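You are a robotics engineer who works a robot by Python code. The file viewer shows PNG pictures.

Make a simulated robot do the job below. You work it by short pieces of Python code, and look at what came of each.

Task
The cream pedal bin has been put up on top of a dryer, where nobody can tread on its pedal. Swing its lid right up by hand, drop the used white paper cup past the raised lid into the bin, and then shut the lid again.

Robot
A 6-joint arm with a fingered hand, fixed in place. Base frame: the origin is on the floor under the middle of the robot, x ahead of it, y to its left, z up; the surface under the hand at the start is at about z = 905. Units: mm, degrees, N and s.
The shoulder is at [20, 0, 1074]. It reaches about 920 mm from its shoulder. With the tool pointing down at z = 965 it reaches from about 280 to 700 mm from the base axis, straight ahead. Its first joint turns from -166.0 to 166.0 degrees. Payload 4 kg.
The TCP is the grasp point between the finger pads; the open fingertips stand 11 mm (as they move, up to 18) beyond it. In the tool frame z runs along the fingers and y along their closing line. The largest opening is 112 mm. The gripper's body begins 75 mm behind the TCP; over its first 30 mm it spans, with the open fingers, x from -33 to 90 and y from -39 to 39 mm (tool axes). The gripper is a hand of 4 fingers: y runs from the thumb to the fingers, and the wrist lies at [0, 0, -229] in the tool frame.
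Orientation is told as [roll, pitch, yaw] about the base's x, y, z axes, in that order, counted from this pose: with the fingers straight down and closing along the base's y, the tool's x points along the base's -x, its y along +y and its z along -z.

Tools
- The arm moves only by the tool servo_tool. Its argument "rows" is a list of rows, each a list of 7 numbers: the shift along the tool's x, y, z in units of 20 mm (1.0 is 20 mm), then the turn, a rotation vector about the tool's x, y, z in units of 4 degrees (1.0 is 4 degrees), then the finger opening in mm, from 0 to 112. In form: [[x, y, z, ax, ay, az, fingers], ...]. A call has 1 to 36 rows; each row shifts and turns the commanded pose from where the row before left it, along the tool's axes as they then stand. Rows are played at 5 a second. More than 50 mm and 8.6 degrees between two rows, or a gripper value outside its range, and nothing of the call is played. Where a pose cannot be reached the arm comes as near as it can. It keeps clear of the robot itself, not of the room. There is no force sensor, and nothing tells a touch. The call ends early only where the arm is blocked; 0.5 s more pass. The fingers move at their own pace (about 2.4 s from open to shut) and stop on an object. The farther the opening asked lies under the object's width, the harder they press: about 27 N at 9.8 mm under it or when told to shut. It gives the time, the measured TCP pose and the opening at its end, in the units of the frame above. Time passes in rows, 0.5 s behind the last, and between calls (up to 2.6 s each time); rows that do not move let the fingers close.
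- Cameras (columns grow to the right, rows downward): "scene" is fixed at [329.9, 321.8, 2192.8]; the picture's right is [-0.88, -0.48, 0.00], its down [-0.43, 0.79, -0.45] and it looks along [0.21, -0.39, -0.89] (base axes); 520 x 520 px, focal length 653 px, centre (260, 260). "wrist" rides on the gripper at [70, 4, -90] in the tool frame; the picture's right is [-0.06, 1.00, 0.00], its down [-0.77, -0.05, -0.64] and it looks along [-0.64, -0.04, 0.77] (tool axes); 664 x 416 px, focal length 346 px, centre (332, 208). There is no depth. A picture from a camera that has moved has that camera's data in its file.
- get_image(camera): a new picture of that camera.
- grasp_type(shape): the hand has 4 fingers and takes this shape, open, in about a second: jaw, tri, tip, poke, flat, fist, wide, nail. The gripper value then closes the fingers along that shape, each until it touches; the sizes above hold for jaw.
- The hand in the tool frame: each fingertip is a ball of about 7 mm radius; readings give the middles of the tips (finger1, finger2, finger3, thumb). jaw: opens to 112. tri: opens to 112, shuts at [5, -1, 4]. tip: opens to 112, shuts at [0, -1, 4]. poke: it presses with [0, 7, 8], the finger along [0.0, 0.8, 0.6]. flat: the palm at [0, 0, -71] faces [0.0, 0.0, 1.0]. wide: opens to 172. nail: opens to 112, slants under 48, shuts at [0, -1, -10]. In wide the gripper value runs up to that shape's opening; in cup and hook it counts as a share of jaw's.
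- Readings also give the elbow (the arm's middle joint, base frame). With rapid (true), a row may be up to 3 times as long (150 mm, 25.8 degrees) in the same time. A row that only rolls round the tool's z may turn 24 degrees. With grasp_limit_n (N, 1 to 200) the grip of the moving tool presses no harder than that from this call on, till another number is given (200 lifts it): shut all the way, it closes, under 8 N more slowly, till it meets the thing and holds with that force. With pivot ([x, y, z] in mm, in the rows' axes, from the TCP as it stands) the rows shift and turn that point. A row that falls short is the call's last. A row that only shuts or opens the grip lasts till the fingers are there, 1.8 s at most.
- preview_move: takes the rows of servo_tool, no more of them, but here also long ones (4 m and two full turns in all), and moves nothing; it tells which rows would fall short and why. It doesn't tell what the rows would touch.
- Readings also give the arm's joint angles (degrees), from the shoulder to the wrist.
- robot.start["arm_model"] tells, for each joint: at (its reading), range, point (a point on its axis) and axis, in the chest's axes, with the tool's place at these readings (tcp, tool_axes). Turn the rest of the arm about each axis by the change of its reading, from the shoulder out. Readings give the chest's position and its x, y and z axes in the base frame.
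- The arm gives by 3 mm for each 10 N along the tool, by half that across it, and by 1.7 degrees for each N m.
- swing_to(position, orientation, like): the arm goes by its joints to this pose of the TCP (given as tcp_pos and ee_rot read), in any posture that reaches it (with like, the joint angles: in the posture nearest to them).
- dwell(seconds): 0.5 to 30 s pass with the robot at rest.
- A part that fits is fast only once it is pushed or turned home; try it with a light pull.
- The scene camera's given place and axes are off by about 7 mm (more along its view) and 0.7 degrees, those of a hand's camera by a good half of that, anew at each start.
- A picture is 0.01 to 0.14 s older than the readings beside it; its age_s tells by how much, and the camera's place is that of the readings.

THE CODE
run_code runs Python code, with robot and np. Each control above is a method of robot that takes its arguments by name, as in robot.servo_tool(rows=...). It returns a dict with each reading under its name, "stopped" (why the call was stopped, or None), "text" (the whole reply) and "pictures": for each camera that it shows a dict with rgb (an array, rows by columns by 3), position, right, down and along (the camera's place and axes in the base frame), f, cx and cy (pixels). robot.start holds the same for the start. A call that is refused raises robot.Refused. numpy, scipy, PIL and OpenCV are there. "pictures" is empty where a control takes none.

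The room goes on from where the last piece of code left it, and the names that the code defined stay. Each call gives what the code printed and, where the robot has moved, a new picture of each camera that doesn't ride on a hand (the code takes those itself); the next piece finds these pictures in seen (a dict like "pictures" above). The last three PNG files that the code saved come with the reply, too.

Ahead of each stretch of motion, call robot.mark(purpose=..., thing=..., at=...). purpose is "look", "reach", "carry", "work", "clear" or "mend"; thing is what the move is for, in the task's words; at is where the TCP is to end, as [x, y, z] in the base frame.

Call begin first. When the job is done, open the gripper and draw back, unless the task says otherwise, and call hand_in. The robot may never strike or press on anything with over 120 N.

Request:
begin()

```text
The code runs in /workdir/runs/start0.
time_s: 0.0
tcp_pos: [293.5, -0.4, 1290.9]
ee_rot: [0.0, 0.1, 0.0]
finger_gap: 111.8
shape: jaw
fingertips: [[19.3, 62.6, 4.5], [0.3, 61.7, 5.4], [-18.9, 61.8, 5.5], [0.5, -64.1, 3.1]]
joint angles: [0.2, -9.3, 0.0, 95.7, 0.0, 93.6, -90.1]
elbow: [-6.6, -2.1, 1464.5]
chest position: [-0.7, -0.5, 1073.5]
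chest axes: [[1.0, 0.0, 0.0], [0.0, 1.0, 0.0], [0.0, 0.0, 1.0]]
at 0 s; pictures: scene
```

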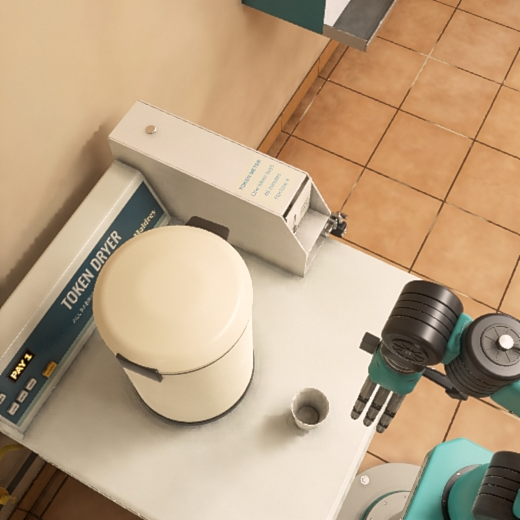

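```python
from PIL import Image
import cv2
print(robot.start.keys())
print(robot.start['text'])
print(robot.start['arm_model'])
s=robot.get_image(camera='scene')['pictures']['scene']
w=robot.get_image(camera='wrist')['pictures']['wrist']
for p in (s,w):
    print({k:v for k,v in p.items() if k!='rgb'})
Image.fromarray(s['rgb']).resize((1300,1300),Image.LANCZOS).save('s0.png')
Image.fromarray(w['rgb']).resize((1328,832),Image.LANCZOS).save('w0.png')
S0=s;W0=w
```

```text
dict_keys(['stopped', 'text', 'time_s', 'tcp_pos', 'ee_rot', 'finger_gap', 'shape', 'fingertips', 'joint angles', 'elbow', 'chest position', 'chest axes', 'pictures', 'arm_model'])
time_s: 0.0
tcp_pos: [293.5, -0.4, 1290.9]
ee_rot: [0.0, 0.1, 0.0]
finger_gap: 111.8
shape: jaw
fingertips: [[19.3, 62.6, 4.5], [0.3, 61.7, 5.4], [-18.9, 61.8, 5.5], [0.5, -64.1, 3.1]]
joint angles: [0.2, -9.3, 0.0, 95.7, 0.0, 93.6, -90.1]
elbow: [-6.6, -2.1, 1464.5]
chest position: [-0.7, -0.5, 1073.5]
chest axes: [[1.0, 0.0, 0.0], [0.0, 1.0, 0.0], [0.0, 0.0, 1.0]]
{'at': [0.15, -9.29, 0.0, 95.74, -0.03, 93.55, -90.13], 'range': [[-164.0, 164.0], [-84.0, 118.0], [0.0, 0.0], [2.0, 147.0], [-84.0, 84.0], [-115.0, 115.0], [-172.0, 172.0]], 'point': [[20.0, 0.0, -164.7], [20.0, 0.0, 0.0], [1.2, 0.1, 115.0], [-5.9, 0.1, 389.4], [215.2, -0.5, 440.5], [292.7, -0.7, 445.3], [292.7, -0.7, 375.3]], 'axis': [[0.0, 0.0, -1.0], [0.0027, 1.0, 0.0], [0.0, 0.0, 0.0], [0.0027, 1.0, 0.0], [0.062, -0.0002, -0.9981], [0.0022, 1.0, 0.0], [0.0, 0.0, -1.0]], 'slides': [False, False, False, False, False, False, False], 'tcp': [292.7, -0.7, 216.5], 'tool_axes': [[-1.0, 0.0, 0.0], [0.0, 1.0, 0.0], [0.0, 0.0, -1.0]]}
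{'position': array([ 329.9,  321.8, 2192.8]), 'right': array([-0.8784, -0.478 ,  0.    ]), 'down': array([-0.4272,  0.7851, -0.4486]), 'along': array([ 0.2144, -0.394 , -0.8938]), 'f': 653.3, 'cx': 260.0, 'cy': 260.0, 'age_s': 0.083}
{'position': array([ 222.7,    3.8, 1380. ]), 'right': array([ 6.490e-02,  9.979e-01, -2.000e-04]), 'down': array([ 0.7644, -0.0497,  0.6429]), 'along': array([ 0.6415, -0.0418, -0.766 ]), 'f': 345.9, 'cx': 332.0, 'cy': 208.0, 'age_s': 0.024}
at 0 s; pictures: s0.png, w0.png
```

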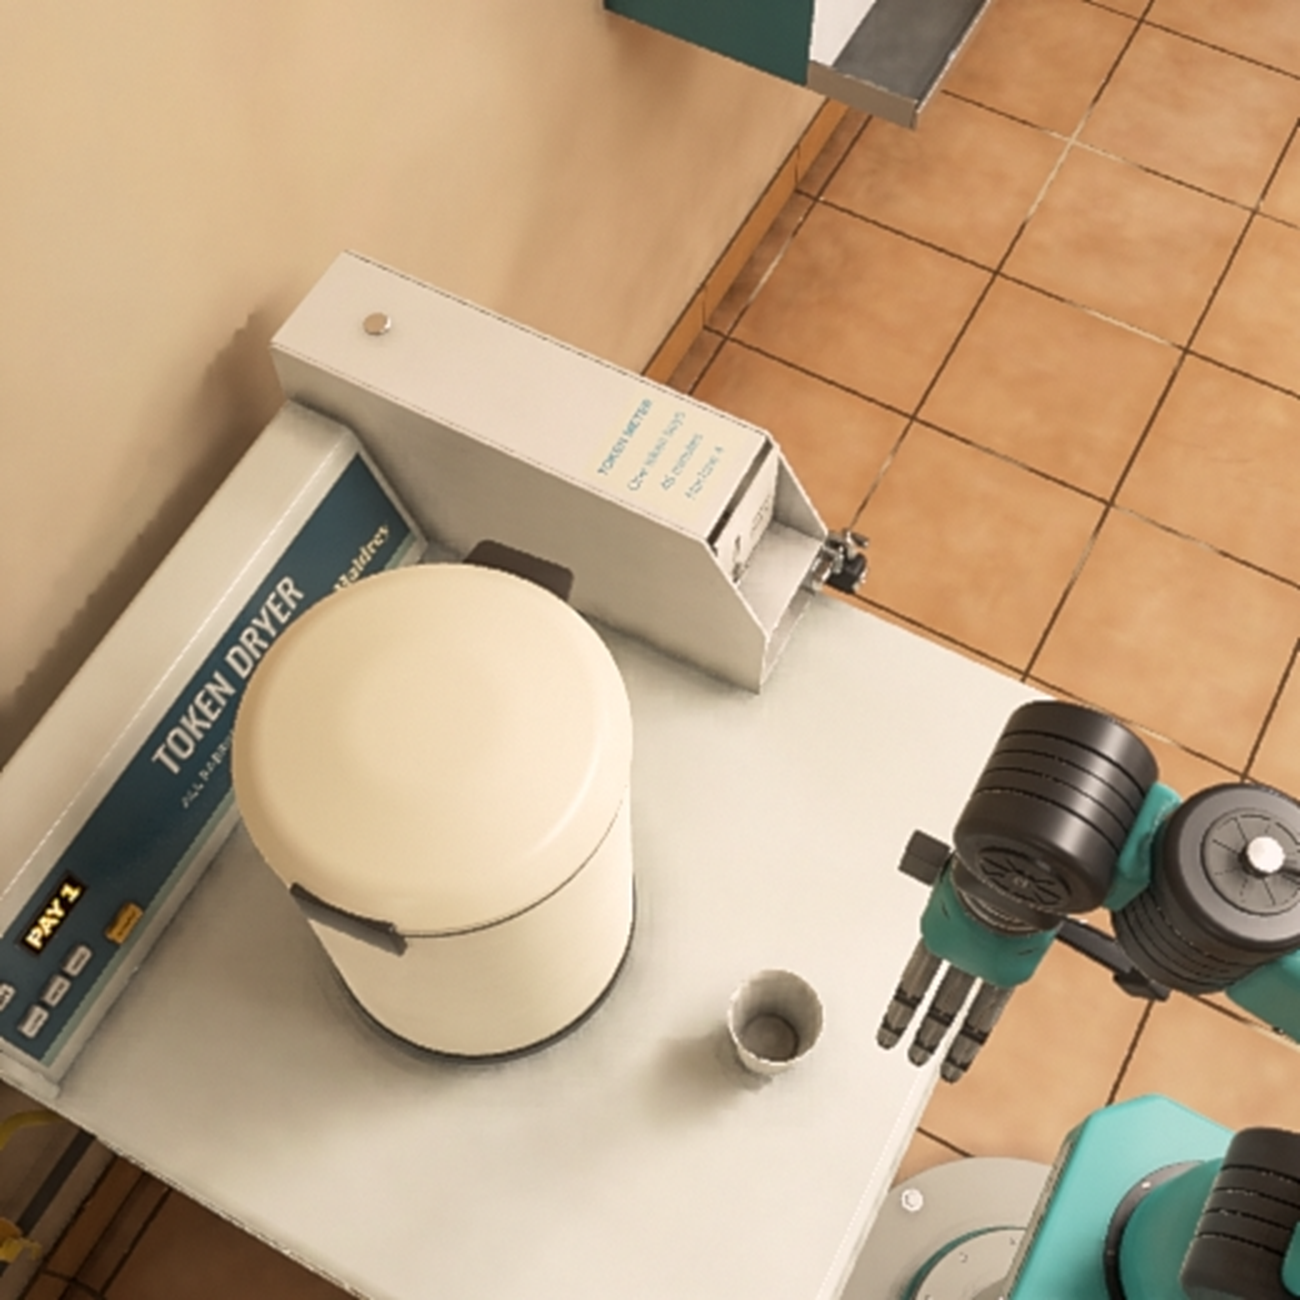

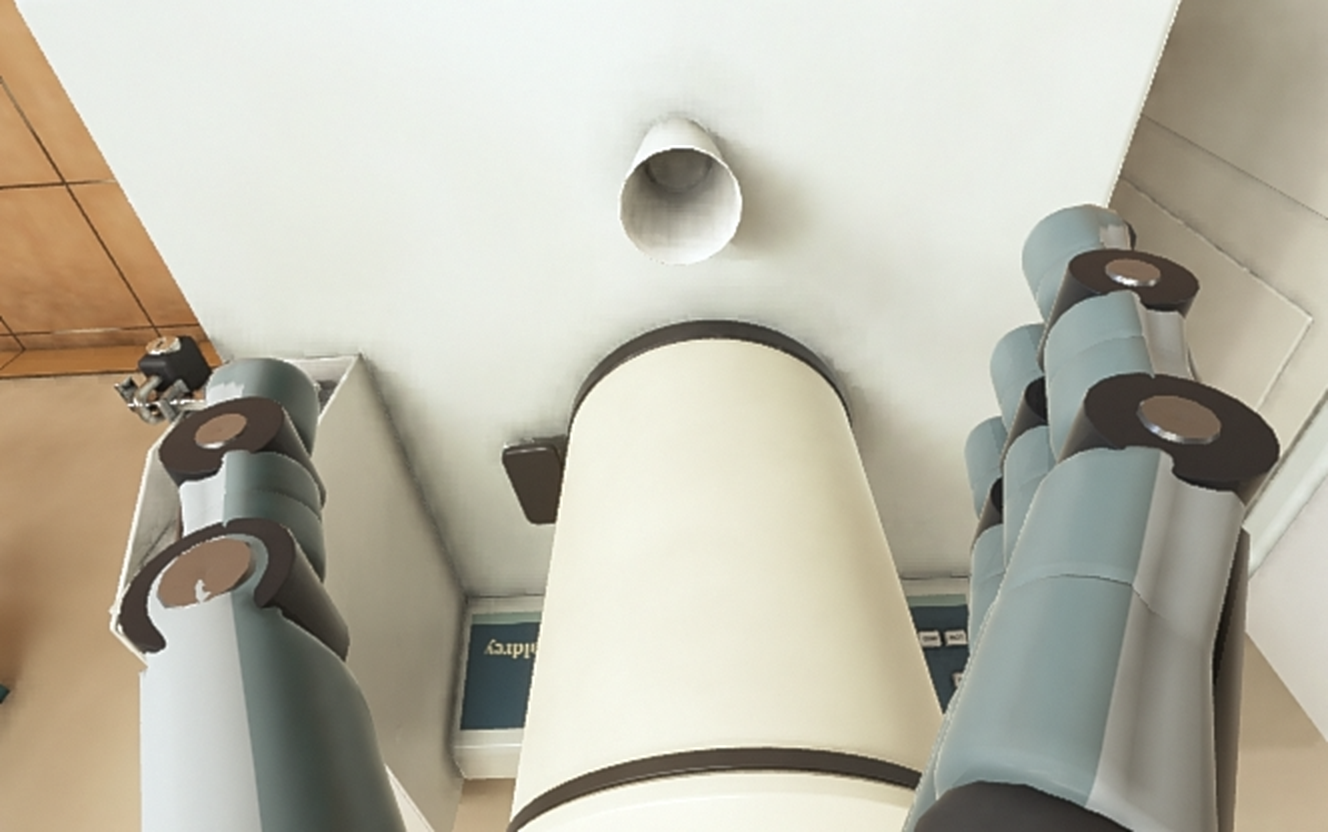

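```python
def ray(p,u,v):
    d=p['along']+p['right']*(u-p['cx'])/p['f']+p['down']*(v-p['cy'])/p['f']
    return d/np.linalg.norm(d)
def onz(p,u,v,z):
    d=ray(p,u,v); return p['position']+d*(z-p['position'][2])/d[2]
def proj(p,X):
    X=np.atleast_2d(X)-p['position']
    z=X@p['along']
    return np.stack([p['cx']+p['f']*(X@p['right'])/z,p['cy']+p['f']*(X@p['down'])/z],1)
def crop(p,x0,y0,x1,y1,k,name,pts=None):
    im=Image.fromarray(p['rgb']).crop((x0,y0,x1,y1)).resize(((x1-x0)*k,(y1-y0)*k),Image.BICUBIC)
    a=np.array(im)
    if pts is not None:
        for q in pts:
            cv2.circle(a,(int(round((q[0]-x0)*k)),int(round((q[1]-y0)*k))),2,(255,0,0),-1)
    Image.fromarray(a).save(name)
crop(S0,80,200,280,440,6,'a.png')
crop(W0,230,140,500,416,5,'b.png')
crop(S0,270,370,350,450,12,'c.png')
```

```text
at 0 s; pictures: a.png, b.png, c.png
```

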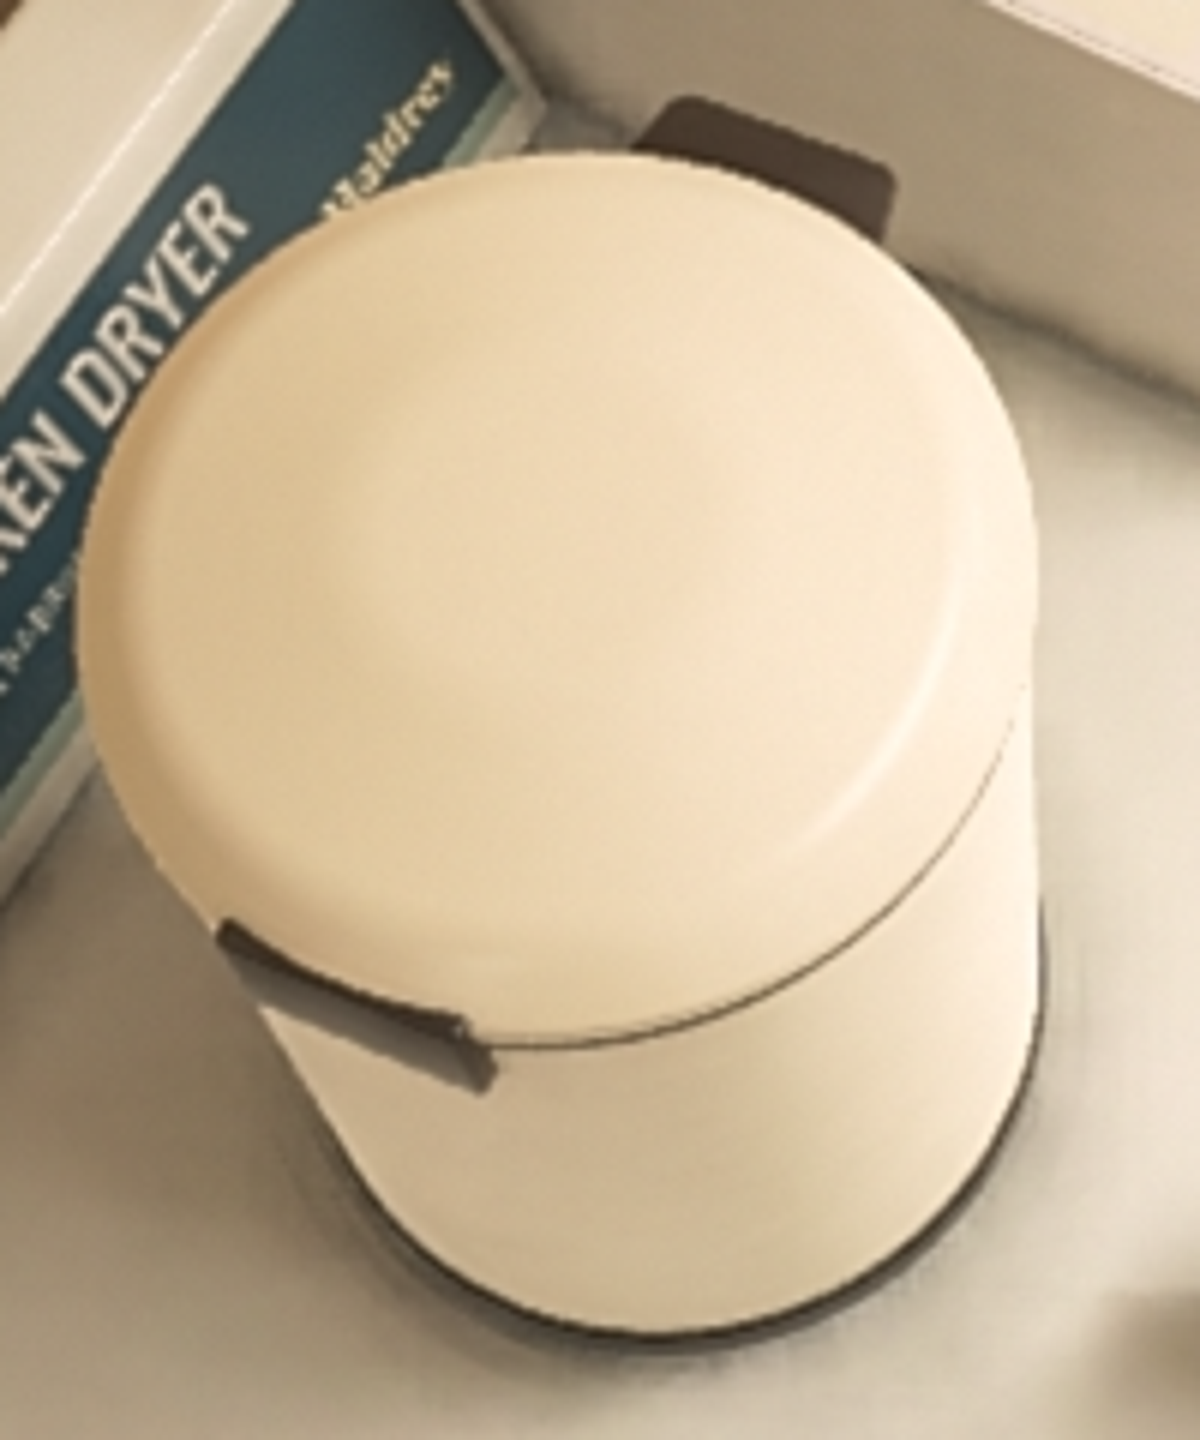

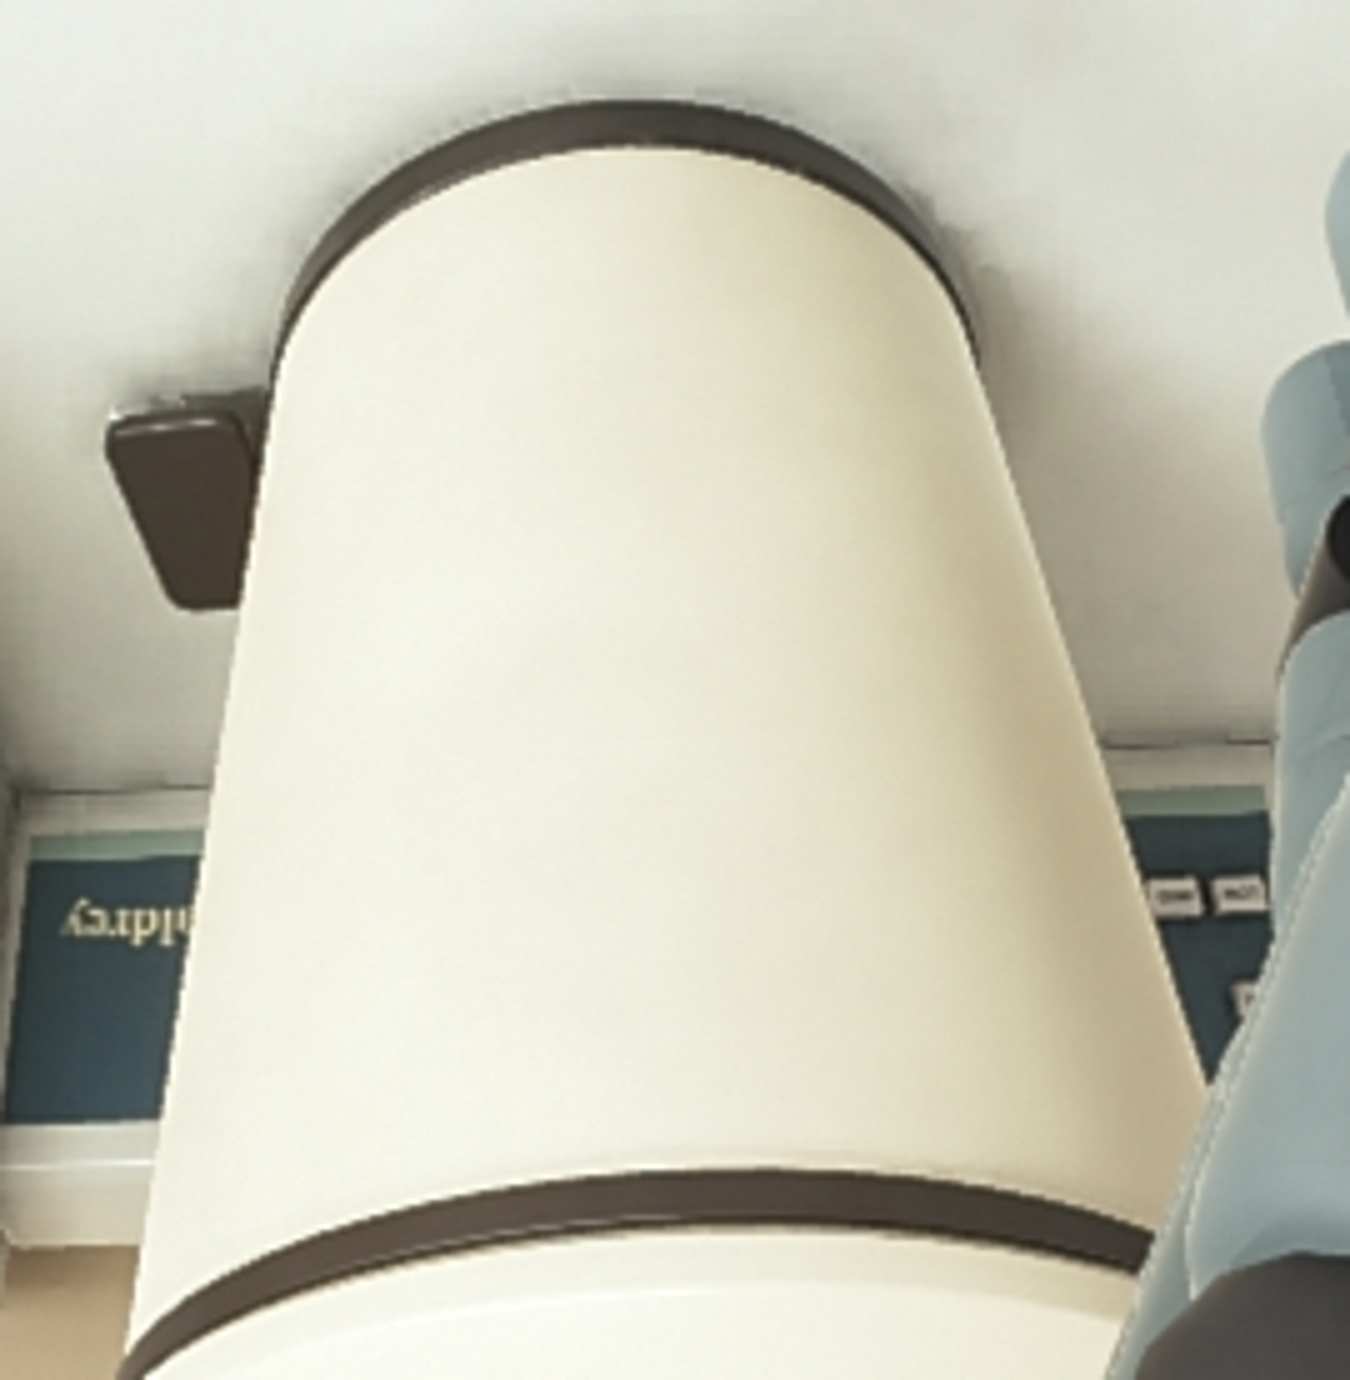

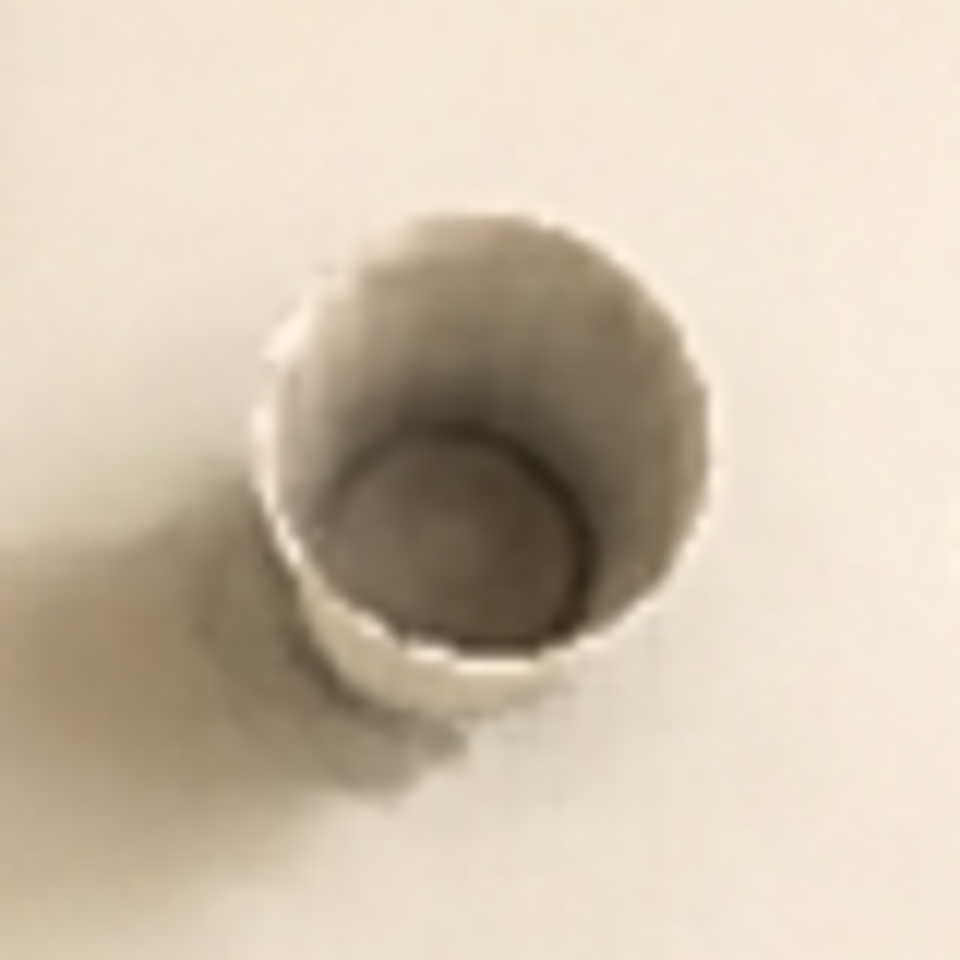

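```python
from scipy.optimize import least_squares
A=lambda x,y:(80+x/6,200+y/6)
B=lambda x,y:(230+x/5,140+y/5)
C=lambda x,y:(270+x/12,370+y/12)
def tri(obs):
    M=np.zeros((3,3));b=np.zeros(3)
    for p,(u,v) in obs:
        d=ray(p,u,v);P=np.eye(3)-np.outer(d,d);M+=P;b+=P@p['position']
    X=np.linalg.solve(M,b)
    return X,[np.round(proj(p,X)[0]-np.array(q),1) for p,q in obs]
def fitc(obs,x0,fixz=None):
    def res(x):
        z=x[3] if fixz is None else fixz
        r=[]
        for p,pts in obs:
            for q in pts:
                X=onz(p,*q,z); r.append(np.hypot(X[0]-x[0],X[1]-x[1])-x[2])
        return r
    o=least_squares(res,x0 if fixz is None else x0[:3]); return np.round(o.x,1),np.round(o.fun,1)
# pedal
print('pedal w',[np.round(onz(W0,*B(*q),925)) for q in [(108,425),(180,608),(235,415)]])
for z in (925,1200,1230):
    print('plate s',z,[np.round(onz(S0,*A(*q),z)) for q in [(685,92),(900,170)]])
# base ring bottom
wb=[B(*q) for q in [(285,330),(340,225),(450,140),(640,100),(800,135),(900,205),(965,310)]]
sb=[A(*q) for q in [(330,1150),(420,1275),(540,1340),(680,1358),(830,1320),(960,1220),(1040,1060)]]
print('base w',fitc([(W0,wb)],[550,0,100,905],905))
print('base s',fitc([(S0,sb)],[550,0,100,905],905))
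print('base both',fitc([(W0,wb),(S0,sb)],[550,0,100,905]))
wl=[B(*q) for q in [(150,1378),(250,1318),(400,1265),(600,1230),(770,1224),(950,1238),(1130,1272)]]
sl=[A(*q) for q in [(490,1043),(600,1040),(750,998),(880,918),(970,810),(1020,700),(1037,560),(1000,400),(900,260),(760,180),(600,150),(400,183),(230,295),(110,460),(78,600),(100,760)]]
print('lid',fitc([(W0,wl),(S0,sl)],[550,0,100,1200]))
wr=[B(*q) for q in [(120,1370),(200,1295),(400,1215),(600,1175),(770,1168),(950,1188),(1140,1232)]]
sr=[A(*q) for q in [(500,1050),(600,1047),(750,1005),(880,925),(970,818)]]
print('ring',fitc([(W0,wr),(S0,sr)],[550,0,100,1200]))
wc=[(x/2,y/2) for x,y in [(619,205),(640,162),(680,148),(720,160),(742,205),(725,247),(680,265),(635,248)]]
sc=[C(*q) for q in [(255,440),(300,300),(470,205),(630,270),(720,440),(660,610),(490,675),(320,600)]]
print('cup',fitc([(W0,wc),(S0,sc)],[350,0,40,990]))
```

```text
pedal w [array([ 634., -167.,  925.]), array([ 733., -160.,  925.]), array([ 632., -121.,  925.])]
plate s 925 [array([ 818., -265.,  925.]), array([ 730., -274.,  925.])]
plate s 1200 [array([ 712., -138., 1200.]), array([ 643., -145., 1200.])]
plate s 1230 [array([ 700., -124., 1230.]), array([ 634., -131., 1230.])]
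base w (array([648.1,  17.1, 125. ]), array([-0.2, -0.5,  0.9,  0.7, -0.5, -1.4,  1.1]))
base s (array([646.1,  28.5, 126.9]), array([-0.2,  0.5, -0.2, -0.2,  0.1,  0.1, -0.1]))
base both (array([651.3,  21.4, 130.8, 907.7]), array([-0.8, -0. ,  1.3, -0.5, -4.1, -7.5, -8.1, -1. ,  3.1,  4.4,  5.3,
        5.2,  3.4, -0.4]))
lid (array([ 668.4,   -7.9,  136. , 1166.6]), array([ 83.4,  22.3, -36.3, -72.4, -54.5,  -8. ,  52.6,   7.4,   5.7,
         3.1,   0.7,  -3.1,  -5.8,  -8.6,  -9.1,  -6.3,  -4.5,  -1.6,
         2.6,   4.1,   8.2,   9.5,  10.6]))
ring (array([ 585.2,  -25.1,  112.2, 1201.5]), array([ 66.7,  10.8, -54.7, -70.3, -41.8,   1. ,  55. ,  47.2,  33. ,
         8.9, -16. , -39.9]))
cup (array([394.2,   6.6,  36.9, 978.8]), array([ 4.1,  1.2, -2.5, -4. , -3.8, -0.4,  2.9,  5.6, -0.8, -3.9, -4.6,
       -4.7, -0.1,  3.8,  4.4,  2.8]))
at 0 s; pictures: none, as the robot has not moved
```

```python
def circ(x,n=720):
    t=np.linspace(0,2*np.pi,n,endpoint=False)
    return np.stack([x[0]+x[2]*np.cos(t),x[1]+x[2]*np.sin(t),np.full(n,x[3])],1)
def dpoly(P,q):
    a=P;b=np.roll(P,-1,0);ab=b-a
    t=np.clip(((q-a)*ab).sum(1)/(ab*ab).sum(1),0,1)
    return np.min(np.linalg.norm(a+t[:,None]*ab-q,axis=1))
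def fit2(obs,x0,free=(0,1,2,3)):
    x0=np.array(x0,float);free=list(free)
    def res(y):
        x=x0.copy();x[free]=y;r=[]
        for p,pts in obs:
            P=proj(p,circ(x))
            r+=[dpoly(P,np.array(q)) for q in pts]
        return r
    o=least_squares(res,x0[free]);x=x0.copy();x[free]=o.x
    return np.round(x,1),np.round(o.fun,1)
print(fit2([(W0,wl),(S0,sl)],[648,22,125,1250]))
print(fit2([(W0,wr),(S0,sr)],[648,22,125,1245]))
for z in (1230,1245,1260,1275):
    print(z,'S',fit2([(S0,sl)],[648,22,125,z],(0,1,2)))
    print(z,'W',fit2([(W0,wl)],[648,22,125,z],(0,1,2)))
    print('  tab',[np.round(onz(S0,*A(*q),z)) for q in [(685,92),(900,170)]],'hinge',[np.round(onz(S0,*A(*q),z)) for q in [(222,925),(465,1020)]])
for z in (975,985,995,1005):
    print(z,fit2([(W0,wc)],[394,6,37,z],(0,1,2))[0],fit2([(S0,sc)],[394,6,37,z],(0,1,2))[0])
```

```text
(array([ 644.1,   25.6,  126.1, 1255.4]), array([4.1, 1.7, 1.1, 0.4, 0.8, 2.5, 3.7, 1.5, 1.4, 1.1, 1. , 0. , 0.8,
       1.8, 1.9, 0.9, 0.9, 0.7, 0.3, 1.1, 0.2, 0. , 0.6]))
(array([ 649.1,   21.9,  132.5, 1248.5]), array([0.6, 0.1, 0.7, 1.7, 1.2, 1.1, 3. , 0.6, 0.8, 0.7, 0.4, 1. ]))
1230 S (array([ 652.4,   19.9,  129.1, 1230. ]), array([0.3, 0.3, 0.4, 0.6, 0.1, 0.5, 1. , 0.7, 0.5, 0.5, 0.6, 0.7, 0.6,
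       0.2, 0.4, 0.3]))
1230 W (array([ 728.2,   20.8,  148.2, 1230. ]), array([0.2, 0.6, 0. , 0.5, 0.2, 0.4, 0.1]))
  tab [array([ 700., -124., 1230.]), array([ 634., -131., 1230.])] hinge [array([ 677.,  145., 1230.]), array([ 608.,  136., 1230.])]
1245 S (array([ 647.3,   24.6,  127.1, 1245. ]), array([0.3, 0.3, 0.4, 0.6, 0.1, 0.5, 1. , 0.7, 0.5, 0.5, 0.6, 0.7, 0.6,
       0.2, 0.4, 0.3]))
1245 W (array([ 677.6,   19.1,  133.4, 1245. ]), array([0.2, 0.6, 0. , 0.5, 0.2, 0.4, 0.1]))
  tab [array([ 695., -117., 1245.]), array([ 629., -124., 1245.])] hinge [array([ 671.,  148., 1245.]), array([ 604.,  139., 1245.])]
1260 S (array([ 642.3,   29.3,  125.1, 1260. ]), array([0.3, 0.3, 0.4, 0.6, 0.1, 0.5, 1. , 0.7, 0.5, 0.5, 0.6, 0.7, 0.6,
       0.2, 0.4, 0.3]))
1260 W (array([ 627.1,   17.4,  118.6, 1260. ]), array([0.2, 0.6, 0. , 0.5, 0.2, 0.4, 0.1]))
  tab [array([ 689., -110., 1260.]), array([ 625., -117., 1260.])] hinge [array([ 666.,  150., 1260.]), array([ 600.,  142., 1260.])]
1275 S (array([ 637.3,   34. ,  123.1, 1275. ]), array([0.3, 0.3, 0.4, 0.6, 0.1, 0.5, 1. , 0.7, 0.5, 0.5, 0.6, 0.7, 0.6,
       0.2, 0.4, 0.3]))
1275 W (array([ 576.5,   15.7,  103.7, 1275. ]), array([0.2, 0.6, 0. , 0.5, 0.2, 0.4, 0.1]))
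  tab [array([ 683., -103., 1275.]), array([ 620., -110., 1275.])] hinge [array([ 660.,  153., 1275.]), array([ 595.,  145., 1275.])]
975 [398.4   2.3  37.6 975. ] [391.7   9.8  36.5 975. ]
985 [394.    2.3  36.7 985. ] [391.2  12.4  36.2 985. ]
995 [389.7   2.4  35.8 995. ] [390.7  14.9  35.9 995. ]
1005 [ 385.3    2.4   34.9 1005. ] [ 390.2   17.5   35.6 1005. ]
at 0 s; pictures: none, as the robot has not moved
```

```python
from scipy.spatial.transform import Rotation as Ro, Slerp
AM=robot.start['arm_model'];CH=np.array(robot.start['chest position'])
R0=np.diag([-1.,1,-1])
def rpy2R(e): return Ro.from_euler('xyz',e,degrees=True).as_matrix()@R0
def R2rpy(R): return Ro.from_matrix(R@R0.T).as_euler('xyz',degrees=True)
IDX=[0,1,3,4,5,6]
def fk(q,full=False):
    R=np.eye(3);t=np.zeros(3);pts=[]
    for i in range(7):
        p=np.array(AM['point'][i]);pts.append(R@p+t+CH)
        if i==2: continue
        a=np.array(AM['axis'][i]);a=a/np.linalg.norm(a)
        r=Ro.from_rotvec(a*np.radians(q[i]-AM['at'][i])).as_matrix()
        t=t+R@(p-r@p);R=R@r
    P=R@np.array(AM['tcp'])+t+CH;RR=R@np.array(AM['tool_axes']).T
    return (P,RR,pts) if full else (P,RR)
lo=np.array(AM['range'])[IDX,0];hi=np.array(AM['range'])[IDX,1]
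def ik(P,R,q0):
    def res(x):
        q=np.zeros(7);q[IDX]=x;p,r=fk(q)
        return np.r_[p-P,Ro.from_matrix(r@R.T).as_rotvec()*300]
    o=least_squares(res,np.clip(np.array(q0)[IDX],lo+.01,hi-.01),bounds=(lo,hi))
    q=np.zeros(7);q[IDX]=o.x;return q,np.linalg.norm(o.fun)
np.set_printoptions(suppress=True,precision=1,linewidth=160)
def Rz(a): return Ro.from_euler('z',a,degrees=True).as_matrix()
def Rx(a): return Ro.from_euler('x',a,degrees=True).as_matrix()
def Ry(a): return Ro.from_euler('y',a,degrees=True).as_matrix()
BC=np.array([648,19,0.]);BY=6.5
def lidpose(th,phi,u=-15,v=-138,z=1256,hv=130,hz=1250):
    Rb=Rz(BY);H=BC+Rb@np.array([0,hv,hz])
    a=np.array([np.cos(np.radians(phi)),np.sin(np.radians(phi)),0]);x=np.array([-a[1],a[0],0]);y=np.cross(a,x)
    Rl=Rb@Rx(-th)
    return H+Rl@np.array([u,v-hv,z-hz]),Rl@np.stack([x,y,a],1)
for phi in (15,25,35):
    q=np.array([20,20,0,100,30,-30,0.])
    for th in (0,20,40,60,80,90,100,110):
        P,R=lidpose(th,phi);q,e=ik(P,R,q);print(phi,th,P,q,round(e,1))
# scene camera check on the fingertips
P0=np.array(robot.start['tcp_pos']);Rs=rpy2R(robot.start['ee_rot'])
tips=P0+np.array(robot.start['fingertips'])@Rs.T
print(proj(S0,tips))
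crop(S0,330,340,430,450,10,'a.png',proj(S0,tips))
```

```text
15 0 [ 648.7 -119.8 1256. ] [ 34.5  30.8   0.   97.5 -62.1 -20.3 -33.2] 0.0
15 20 [ 646.7 -101.7 1347.3] [ 31.5  21.8   0.   87.1 -52.3  -6.6 -34.3] 0.0
15 40 [ 641.2  -53.7 1426.9] [ 23.8  15.5   0.   76.6 -41.7   8.  -40.4] 0.0
15 60 [ 633.    18.5 1485.1] [  9.9  11.7   0.   67.8 -25.4  22.5 -54.6] 0.0
15 80 [ 623.   106.1 1515. ] [-10.9  11.8   0.   60.5   2.   32.5 -80.3] 0.0
15 90 [ 617.7  152.4 1518. ] [-22.2  14.3   0.   55.8  18.4  34.1 -96.4] 0.0
15 100 [ 612.4  198.6 1512.9] [ -32.2   18.5    0.    49.8   33.4   33.4 -112.5] 0.0
15 110 [ 607.4  243.1 1499.8] [ -40.4   23.9    0.    43.4   45.6   31.  -127.2] 0.0
25 0 [ 648.7 -119.8 1256. ] [ 37.4  36.9   0.   86.6 -72.2 -11.5 -31.7] 0.0
25 20 [ 646.7 -101.7 1347.3] [ 34.8  28.3   0.   73.8 -63.9   3.1 -29.2] 0.0
25 40 [ 641.2  -53.7 1426.9] [ 27.7  22.8   0.   59.6 -55.9  20.1 -30.8] 0.0
25 60 [ 633.    18.5 1485.1] [ 14.5  20.1   0.   47.1 -42.6  39.5 -41.1] 0.0
25 80 [ 623.   106.1 1515. ] [ -8.7  19.    0.   41.4  -3.7  54.2 -77. ] 0.0
25 90 [ 617.7  152.4 1518. ] [ -24.3   27.3    0.    23.3   34.4   60.8 -113.3] 1.5
25 100 [ 612.4  198.6 1512.9] [ -33.8   28.3    0.    25.2   48.9   51.5 -129.6] 16.7
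25 110 [ 607.4  243.1 1499.8] [ -41.6   31.2    0.    24.8   58.6   42.9 -141.7] 26.1
35 0 [ 648.7 -119.8 1256. ] [ 38.9  44.4   0.   71.5 -81.3  -4.2 -25.5] 0.0
35 20 [ 646.7 -101.7 1347.3] [ 36.7  38.1   0.   52.2 -76.5  11.2 -16.9] 0.0
35 40 [ 641.2  -53.7 1426.9] [ 30.3  38.1   0.   23.9 -76.8  30.3  -5.7] 10.1
35 60 [ 633.    18.5 1485.1] [ 17.1  28.4   0.   28.1 -61.2  48.6 -23.2] 27.0
35 80 [ 623.   106.1 1515. ] [ -7.3  28.5   0.   18.7 -13.4  74.9 -68.2] 18.4
35 90 [ 617.7  152.4 1518. ] [-11.1  35.7   0.    2.  -13.9  85.  -73.5] 37.1
35 100 [ 612.4  198.6 1512.9] [-12.3  35.7   0.    2.  -25.7  86.3 -69.3] 76.5
35 110 [ 607.4  243.1 1499.8] [-14.1  35.8   0.    2.  -39.2  89.4 -62.6] 116.6
[[385.5 424.4]
 [373.1 417.4]
 [360.4 410.9]
 [408.8 341.2]]
at 0 s; pictures: a.png
```

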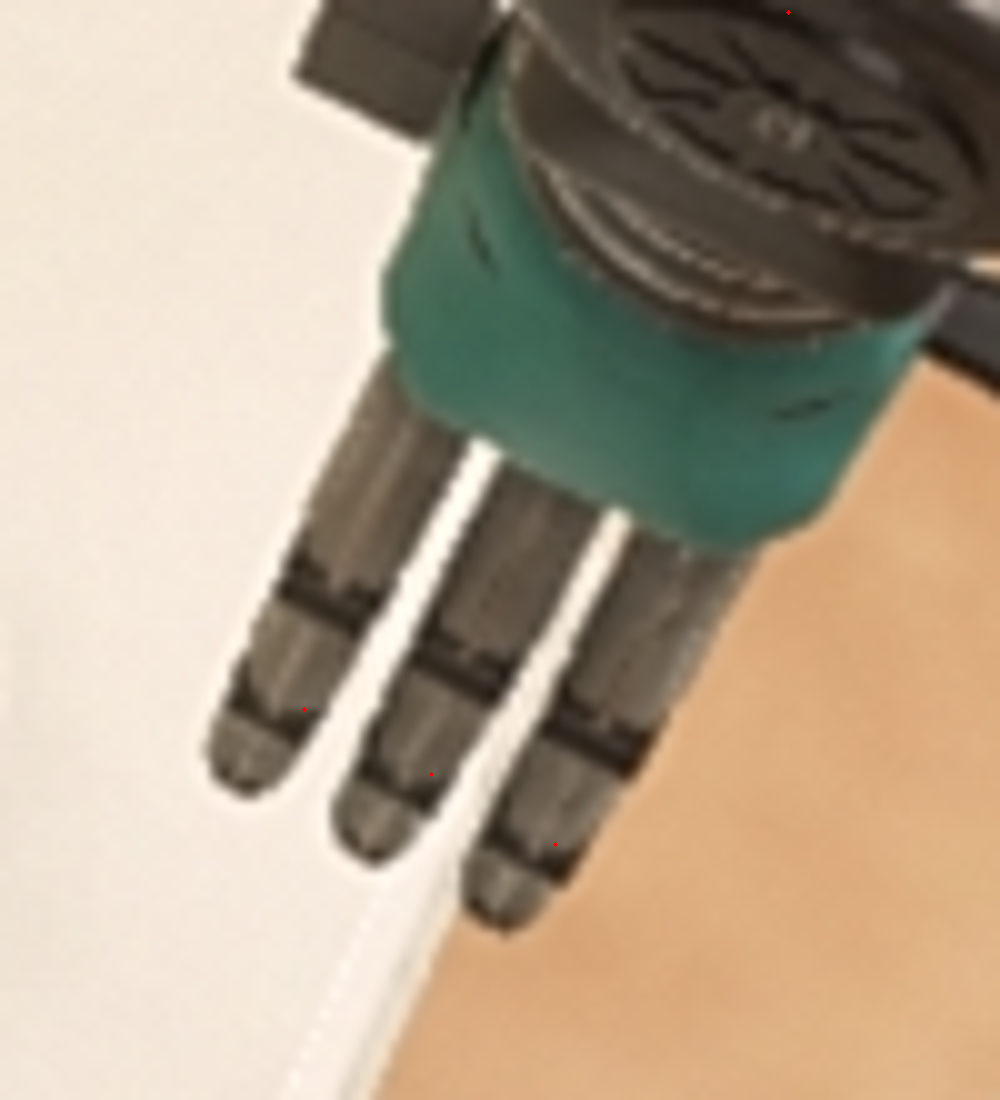

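```python
def fixS(p):
    p=dict(p);p['cx']=260-5.0;p['cy']=260+4.3;return p
S0c=fixS(S0)
print('base',fit2([(S0c,sb)],[648,22,125,905],(0,1,2))[0],fit2([(W0,wb)],[648,22,125,905],(0,1,2))[0])
print('lid',fit2([(W0,wl),(S0c,sl[:6])],[648,22,125,1250]))
print('ring',fit2([(W0,wr),(S0c,sr)],[648,22,125,1245]))
print('cup',fit2([(W0,wc),(S0c,sc)],[392,3,36,990]))
for z in (1245,1255,1265):
    print('tab',[np.round(onz(S0c,*A(*q),z)) for q in [(685,92),(900,170)]],'hinge',[np.round(onz(S0c,*A(*q),z)) for q in [(222,925),(465,1020)]])
D=lambda x,y:(x/2.5,y/2.5)
b=onz(S0c,*D(758,690),905);print('meter foot',b,onz(S0c,*D(430,545),905))
for q in [(765,635),(705,540),(272,345)]:
    d=ray(S0c,*D(*q));print(S0c['position']+d*(b[1]-S0c['position'][1])/d[1])
print('wall', onz(S0c,*D(650,370),0),onz(S0c,*D(830,100),0))
for phi in (20,):
    q=np.array([20,20,0,100,30,-30,0.])
    for th in (0,20,40,60,80,90,100,110):
        P,R=lidpose(th,phi,u=-18);q,e=ik(P,R,q);print(phi,th,P,q,round(e,1))
P,R=lidpose(0,20,u=-18)
for d in (0,40,70,100):
    q,e=ik(P-d*R[:,2],R,[35,30,0,95,-65,-15,-30]);print(d,P-d*R[:,2],q,round(e,1),fk(q,True)[2][3:6])
```

```text
base [641.8  16.1 127.3 905. ] [648.3  17.  125.  905. ]
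lid (array([ 639.7,   19.5,  125.4, 1257.8]), array([0.1, 0.3, 0.4, 0.8, 0.3, 0.6, 0.9, 0.2, 0.2, 0.2, 0.5, 0.1, 0.4]))
ring (array([ 639.7,   18.4,  125.1, 1249.2]), array([0.1, 0.4, 0.1, 1.1, 1. , 0.7, 1.3, 0.4, 0.3, 0.1, 0.2, 0.3]))
cup (array([387.1,   3. ,  35.5, 999.9]), array([0.3, 0.1, 0.9, 0.6, 0.7, 0.1, 0.1, 0.8, 0. , 0.7, 0.3, 0.8, 0.3, 1.4, 1.3, 0.9]))
tab [array([ 692., -128., 1245.]), array([ 626., -135., 1245.])] hinge [array([ 668.,  138., 1245.]), array([ 601.,  130., 1245.])]
tab [array([ 688., -123., 1255.]), array([ 623., -130., 1255.])] hinge [array([ 665.,  140., 1255.]), array([ 598.,  132., 1255.])]
tab [array([ 684., -119., 1265.]), array([ 620., -125., 1265.])] hinge [array([ 661.,  142., 1265.]), array([ 595.,  134., 1265.])]
meter foot [ 532.6 -271.1  905. ] [ 862.2 -259.2  905. ]
[ 533.8 -271.1 1007.9]
[ 593.4 -271.1 1111.2]
[ 996.8 -271.1 1102.3]
wall [ 1094.3 -1126.      0. ] [ 1093.3 -1812.      0. ]
20 0 [ 645.7 -120.2 1256. ] [ 36.4  33.5   0.   93.1 -67.7 -15.8 -33.5] 0.0
20 20 [ 643.7 -102.1 1347.3] [ 33.6  24.4   0.   81.7 -58.4  -1.7 -32.7] 0.0
20 40 [ 638.2  -54.  1426.9] [ 26.1  18.2   0.   70.  -48.6  13.9 -36.8] 0.0
20 60 [ 630.    18.2 1485.1] [ 12.3  14.4   0.   60.3 -32.6  30.4 -49.9] 0.0
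20 80 [ 620.   105.8 1515. ] [ -9.9  14.1   0.   53.2  -0.2  42.4 -79.3] 0.0
20 90 [ 614.7  152.1 1518. ] [-22.6  17.4   0.   46.6  21.5  44.7 -99.9] 0.0
20 100 [ 609.5  198.2 1512.9] [ -34.1   25.4    0.    32.1   44.3   45.8 -124.1] 0.0
20 110 [ 604.4  242.8 1499.8] [ -42.    31.6    0.    23.7   57.4   41.  -141.2] 7.1
0 [ 645.7 -120.2 1256. ] [ 36.4  33.5   0.   93.1 -67.7 -15.8 -33.5] 0.0 [array([ 216.7, -146.1, 1377. ]), array([ 379.3, -266. , 1273.6]), array([ 441. , -222.2, 1256. ])]
40 [ 609.9 -138.  1256. ] [ 41.2  31.4   0.   98.4 -72.5 -14.  -37.6] 0.0 [array([ 195.6, -154.9, 1385.6]), array([ 342.9, -284. , 1271. ]), array([ 405.2, -240.1, 1256. ])]
70 [ 583.1 -151.4 1256. ] [ 45.   30.2   0.  101.8 -76.1 -12.2 -40.5] 0.0 [array([ 180. , -161.5, 1390.6]), array([ 315.2, -296.9, 1268.5]), array([ 378.3, -253.5, 1256. ])]
100 [ 556.2 -164.8 1256. ] [ 49.1  29.2   0.  104.9 -79.5 -10.  -43.1] 0.0 [array([ 164.7, -168. , 1394.6]), array([ 287.1, -309.2, 1265.9]), array([ 351.5, -266.9, 1256. ])]
at 0 s; pictures: none, as the robot has not moved
```

```python
BC=np.array([641,18,0.]);BY=6.5
CMD=[P0.copy(),Rs.copy()]
def mkrows(poses,grips,start=None):
    P,R=start or CMD;rows=[]
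    for (p,r),g in zip(poses,grips):
        rows.append([float(x) for x in (*(R.T@(p-P)/20),*(np.degrees(Ro.from_matrix(R.T@r).as_rotvec())/4),g)])
        P,R=p,r
    return rows
def stat(rows):
    a=np.array(rows);return len(rows),round(np.linalg.norm(a[:,:3],axis=1).max()*20,1),round(np.linalg.norm(a[:,3:6],axis=1).max()*4,1)
def go(poses,grips,**k):
    global LAST
    if np.isscalar(grips): grips=[grips]*len(poses)
    rows=mkrows(poses,grips);r=robot.servo_tool(rows=rows,**k);LAST=r
    CMD[0],CMD[1]=poses[-1][0].copy(),poses[-1][1].copy()
    Rm=rpy2R(r['ee_rot'])
    print(r['text']);print('err',np.array(r['tcp_pos'])-CMD[0],np.degrees(Ro.from_matrix(Rm@CMD[1].T).as_rotvec()),'stopped',r['stopped'])
    return r
def ease(n,a=0.25):
    # trapezoid speed profile
    t=(np.arange(n)+.5)/n;v=np.minimum(1,np.minimum(t,1-t)/a);s=np.cumsum(v);return s/s[-1]
HP=np.array([[x,y,z] for x in(-33,33) for y in(-72,93) for z in(-40,11)]+[[x,y,z] for x in(-33,90) for y in(-39,39) for z in(-75,-116)]+[[0,0,11]])
def binclear(P,R,pts=HP):
    X=P+pts@R.T;dr=np.hypot(X[:,0]-BC[0],X[:,1]-BC[1])-127;dz=X[:,2]-1297
    return np.min(np.where((dr>0)&(dz>0),np.hypot(dr,dz),np.maximum(dr,dz)))
Pg,Rg=lidpose(0,20,u=-18,z=1260)
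Ppre=Pg-70*Rg[:,2]
q0=np.array(robot.start['joint angles']);q1,e=ik(Ppre,Rg,[45,30,0,101,-76,-12,-40])
pa,ra=fk(q0);dP=P0-pa;dR=Ro.from_matrix(Rs@ra.T).as_rotvec()
path1=[]
for s in ease(22):
    p,r=fk(q0+(q1-q0)*s);p=p+dP*(1-s);r=Ro.from_rotvec(dR*(1-s)).as_matrix()@r
    path1.append((p,r));print(p,r[:,2]*10,round(binclear(p,r)))
g1=list(np.linspace(112,50,23)[1:])
rows=mkrows(path1,g1);print(stat(rows))
print(robot.preview_move(rows=rows)['text'])
```

```text
[ 296.5   -1.1 1289.7] [  0.  -0. -10.] 193
[ 305.4   -3.3 1286.1] [  0.2  -0.  -10. ] 183
[ 320.    -6.8 1280. ] [  0.5  -0.  -10. ] 167
[ 339.9  -11.3 1271.7] [  0.9   0.1 -10. ] 145
[ 364.7  -16.4 1261.1] [ 1.4  0.2 -9.9] 118
[ 393.4  -21.7 1248.6] [ 2.   0.5 -9.8] 87
[ 420.3  -26.  1236.9] [ 2.6  0.8 -9.6] 57
[ 445.3  -29.5 1226.4] [ 3.2  1.3 -9.4] 30
[ 468.3  -32.5 1217.4] [ 3.8  1.8 -9.1] 6
[ 489.3  -35.4 1210.2] [ 4.4  2.4 -8.7] -17
[ 508.1  -38.5 1205.4] [ 5.   3.  -8.1] -38
[ 524.9  -42.5 1203.1] [ 5.6  3.6 -7.5] -41
[ 539.6  -47.9 1203.5] [ 6.1  4.1 -6.8] -31
[ 552.1  -55.4 1206.8] [ 6.6  4.5 -5.9] -34
[ 562.4  -65.6 1212.7] [ 7.2  4.9 -5. ] -28
[ 570.3  -79.1 1221.2] [ 7.7  5.1 -3.9] -16
[ 575.5  -96.5 1231.7] [ 8.1  5.1 -2.8] -4
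[ 577.7 -113.9 1241.4] [ 8.5  5.  -1.8] 10
[ 577.9 -129.5 1249.4] [ 8.7  4.8 -1. ] 16
[ 577.2 -141.8 1255.3] [ 8.8  4.6 -0.4] 21
[ 576.4 -149.7 1258.8] [ 8.9  4.5 -0.1] 24
[ 576.1 -152.4 1260. ] [ 8.9  4.5 -0. ] 26
(22, np.float64(31.8), np.float64(9.2))
every row is in reach
fingertips at the last pose, as now bent (base frame): [[571.0, -134.0, 1322.0], [580.0, -151.0, 1322.0], [588.0, -168.0, 1322.0], [578.0, -151.0, 1196.0]]
at 0 s; pictures: scene
```

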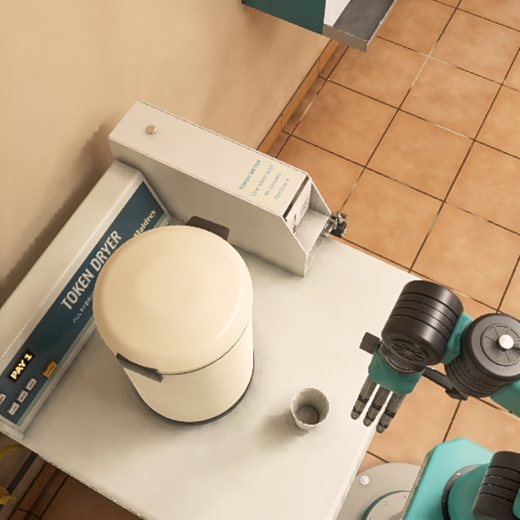

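```python
def bez(pts,s):
    pts=[np.array(p,float) for p in pts]
    while len(pts)>1: pts=[a+(b-a)*s for a,b in zip(pts[:-1],pts[1:])]
    return pts[0]
def slerp(Ra,Rb,s): return Ra@Ro.from_rotvec(Ro.from_matrix(Ra.T@Rb).as_rotvec()*s).as_matrix()
def check(path,q,show=True):
    for p,r in path:
        q,e=ik(p,r,q)
        if show: print(p,q,round(e,1),round(binclear(p,r)))
    return q
print(np.degrees(Ro.from_matrix(Rs.T@Rg).magnitude()))
path1=[(bez([P0,[400,-90,1275],[490,-175,1262],Ppre],s),slerp(Rs,Rg,s)) for s in ease(22)]
check(path1,q0)
rows=mkrows(path1,g1);print(stat(rows))
print(robot.preview_move(rows=rows)['text'])
```

```text
106.121932297896
[ 295.3   -1.9 1290.6] [ -1.4  -8.8   0.   95.2   7.1  93.5 -95.5] 0.0 194
[ 300.5   -6.3 1289.9] [  -6.5   -7.1    0.    93.6   34.8   92.8 -117.1] 0.0 186
[ 309.2  -13.6 1288.6] [  -9.6   -1.     0.    87.    75.    93.6 -152.8] 0.0 174
[ 321.2  -23.9 1286.8] [  -5.4    2.4    0.    82.5   84.    96.4 -164. ] 5.8 157
[ 336.5  -36.8 1284.5] [   0.4    5.2    0.    78.4   84.   100.5 -167.2] 15.7 136
[ 354.9  -52.2 1281.9] [   6.9    8.8    0.    73.7   84.   105.8 -170.4] 26.1 112
[ 372.9  -67.1 1279.3] [  12.1   12.5    0.    69.    84.   110.9 -172. ] 35.3 92
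[ 390.7  -81.3 1276.8] [  15.9   16.1    0.    64.4   84.   115.  -172. ] 44.5 75
[ 408.2  -94.7 1274.5] [  17.1   19.1    0.    59.6   84.   115.  -170.2] 61.4 63
[ 425.4 -107.1 1272.3] [  17.6   22.2    0.    54.    84.   115.  -166.4] 83.1 56
[ 442.4 -118.5 1270.2] [  17.8   25.5    0.    47.6   84.   115.  -161.8] 105.7 54
[ 459.2 -128.6 1268.3] [  17.7   29.1    0.    40.3   84.   115.  -156.3] 127.7 56
[ 475.8 -137.3 1266.6] [  17.3   33.4    0.    31.3   84.   115.  -149.8] 148.0 60
[ 492.2 -144.6 1265. ] [  16.6   39.2    0.    18.9   84.   115.  -141.6] 165.3 58
[ 508.4 -150.1 1263.6] [  15.6   47.1    0.     2.    84.   115.  -131.6] 177.0 57
[ 524.4 -154.  1262.4] [  15.8   46.7    0.     2.    84.   115.  -127.4] 188.9 57
[ 540.4 -155.9 1261.4] [  15.9   46.2    0.     2.    84.   115.  -123.1] 204.5 58
[ 553.3 -155.9 1260.8] [  15.9   45.8    0.     2.    84.   115.  -119.3] 219.2 53
[ 563.3 -155.  1260.4] [  15.8   45.4    0.     2.    84.   115.  -116.4] 231.6 41
[ 570.4 -153.7 1260.1] [  15.8   45.2    0.     2.    84.   115.  -114.2] 240.9 33
[ 574.7 -152.7 1260. ] [  15.7   45.     0.     2.    84.   115.  -112.9] 246.6 28
[ 576.1 -152.4 1260. ] [  15.7   45.     0.     2.    84.   115.  -112.4] 248.5 26
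(22, np.float64(24.1), np.float64(6.4))
would fall short: row 3, 5, 6, 7, 8, 9, 10, 11, 12, 13, 14, 15, 16, 17, 18, 19, 20, 21 (row 3: the arm can't take that pose from this posture; short by 9.0 mm and 2.0 degrees; another posture of the arm reaches the last pose)
fingertips at the last pose, as now bent (base frame): [[571.0, -134.0, 1323.0], [580.0, -151.0, 1323.0], [588.0, -168.0, 1323.0], [578.0, -151.0, 1197.0]]
at 0 s; pictures: scene
```

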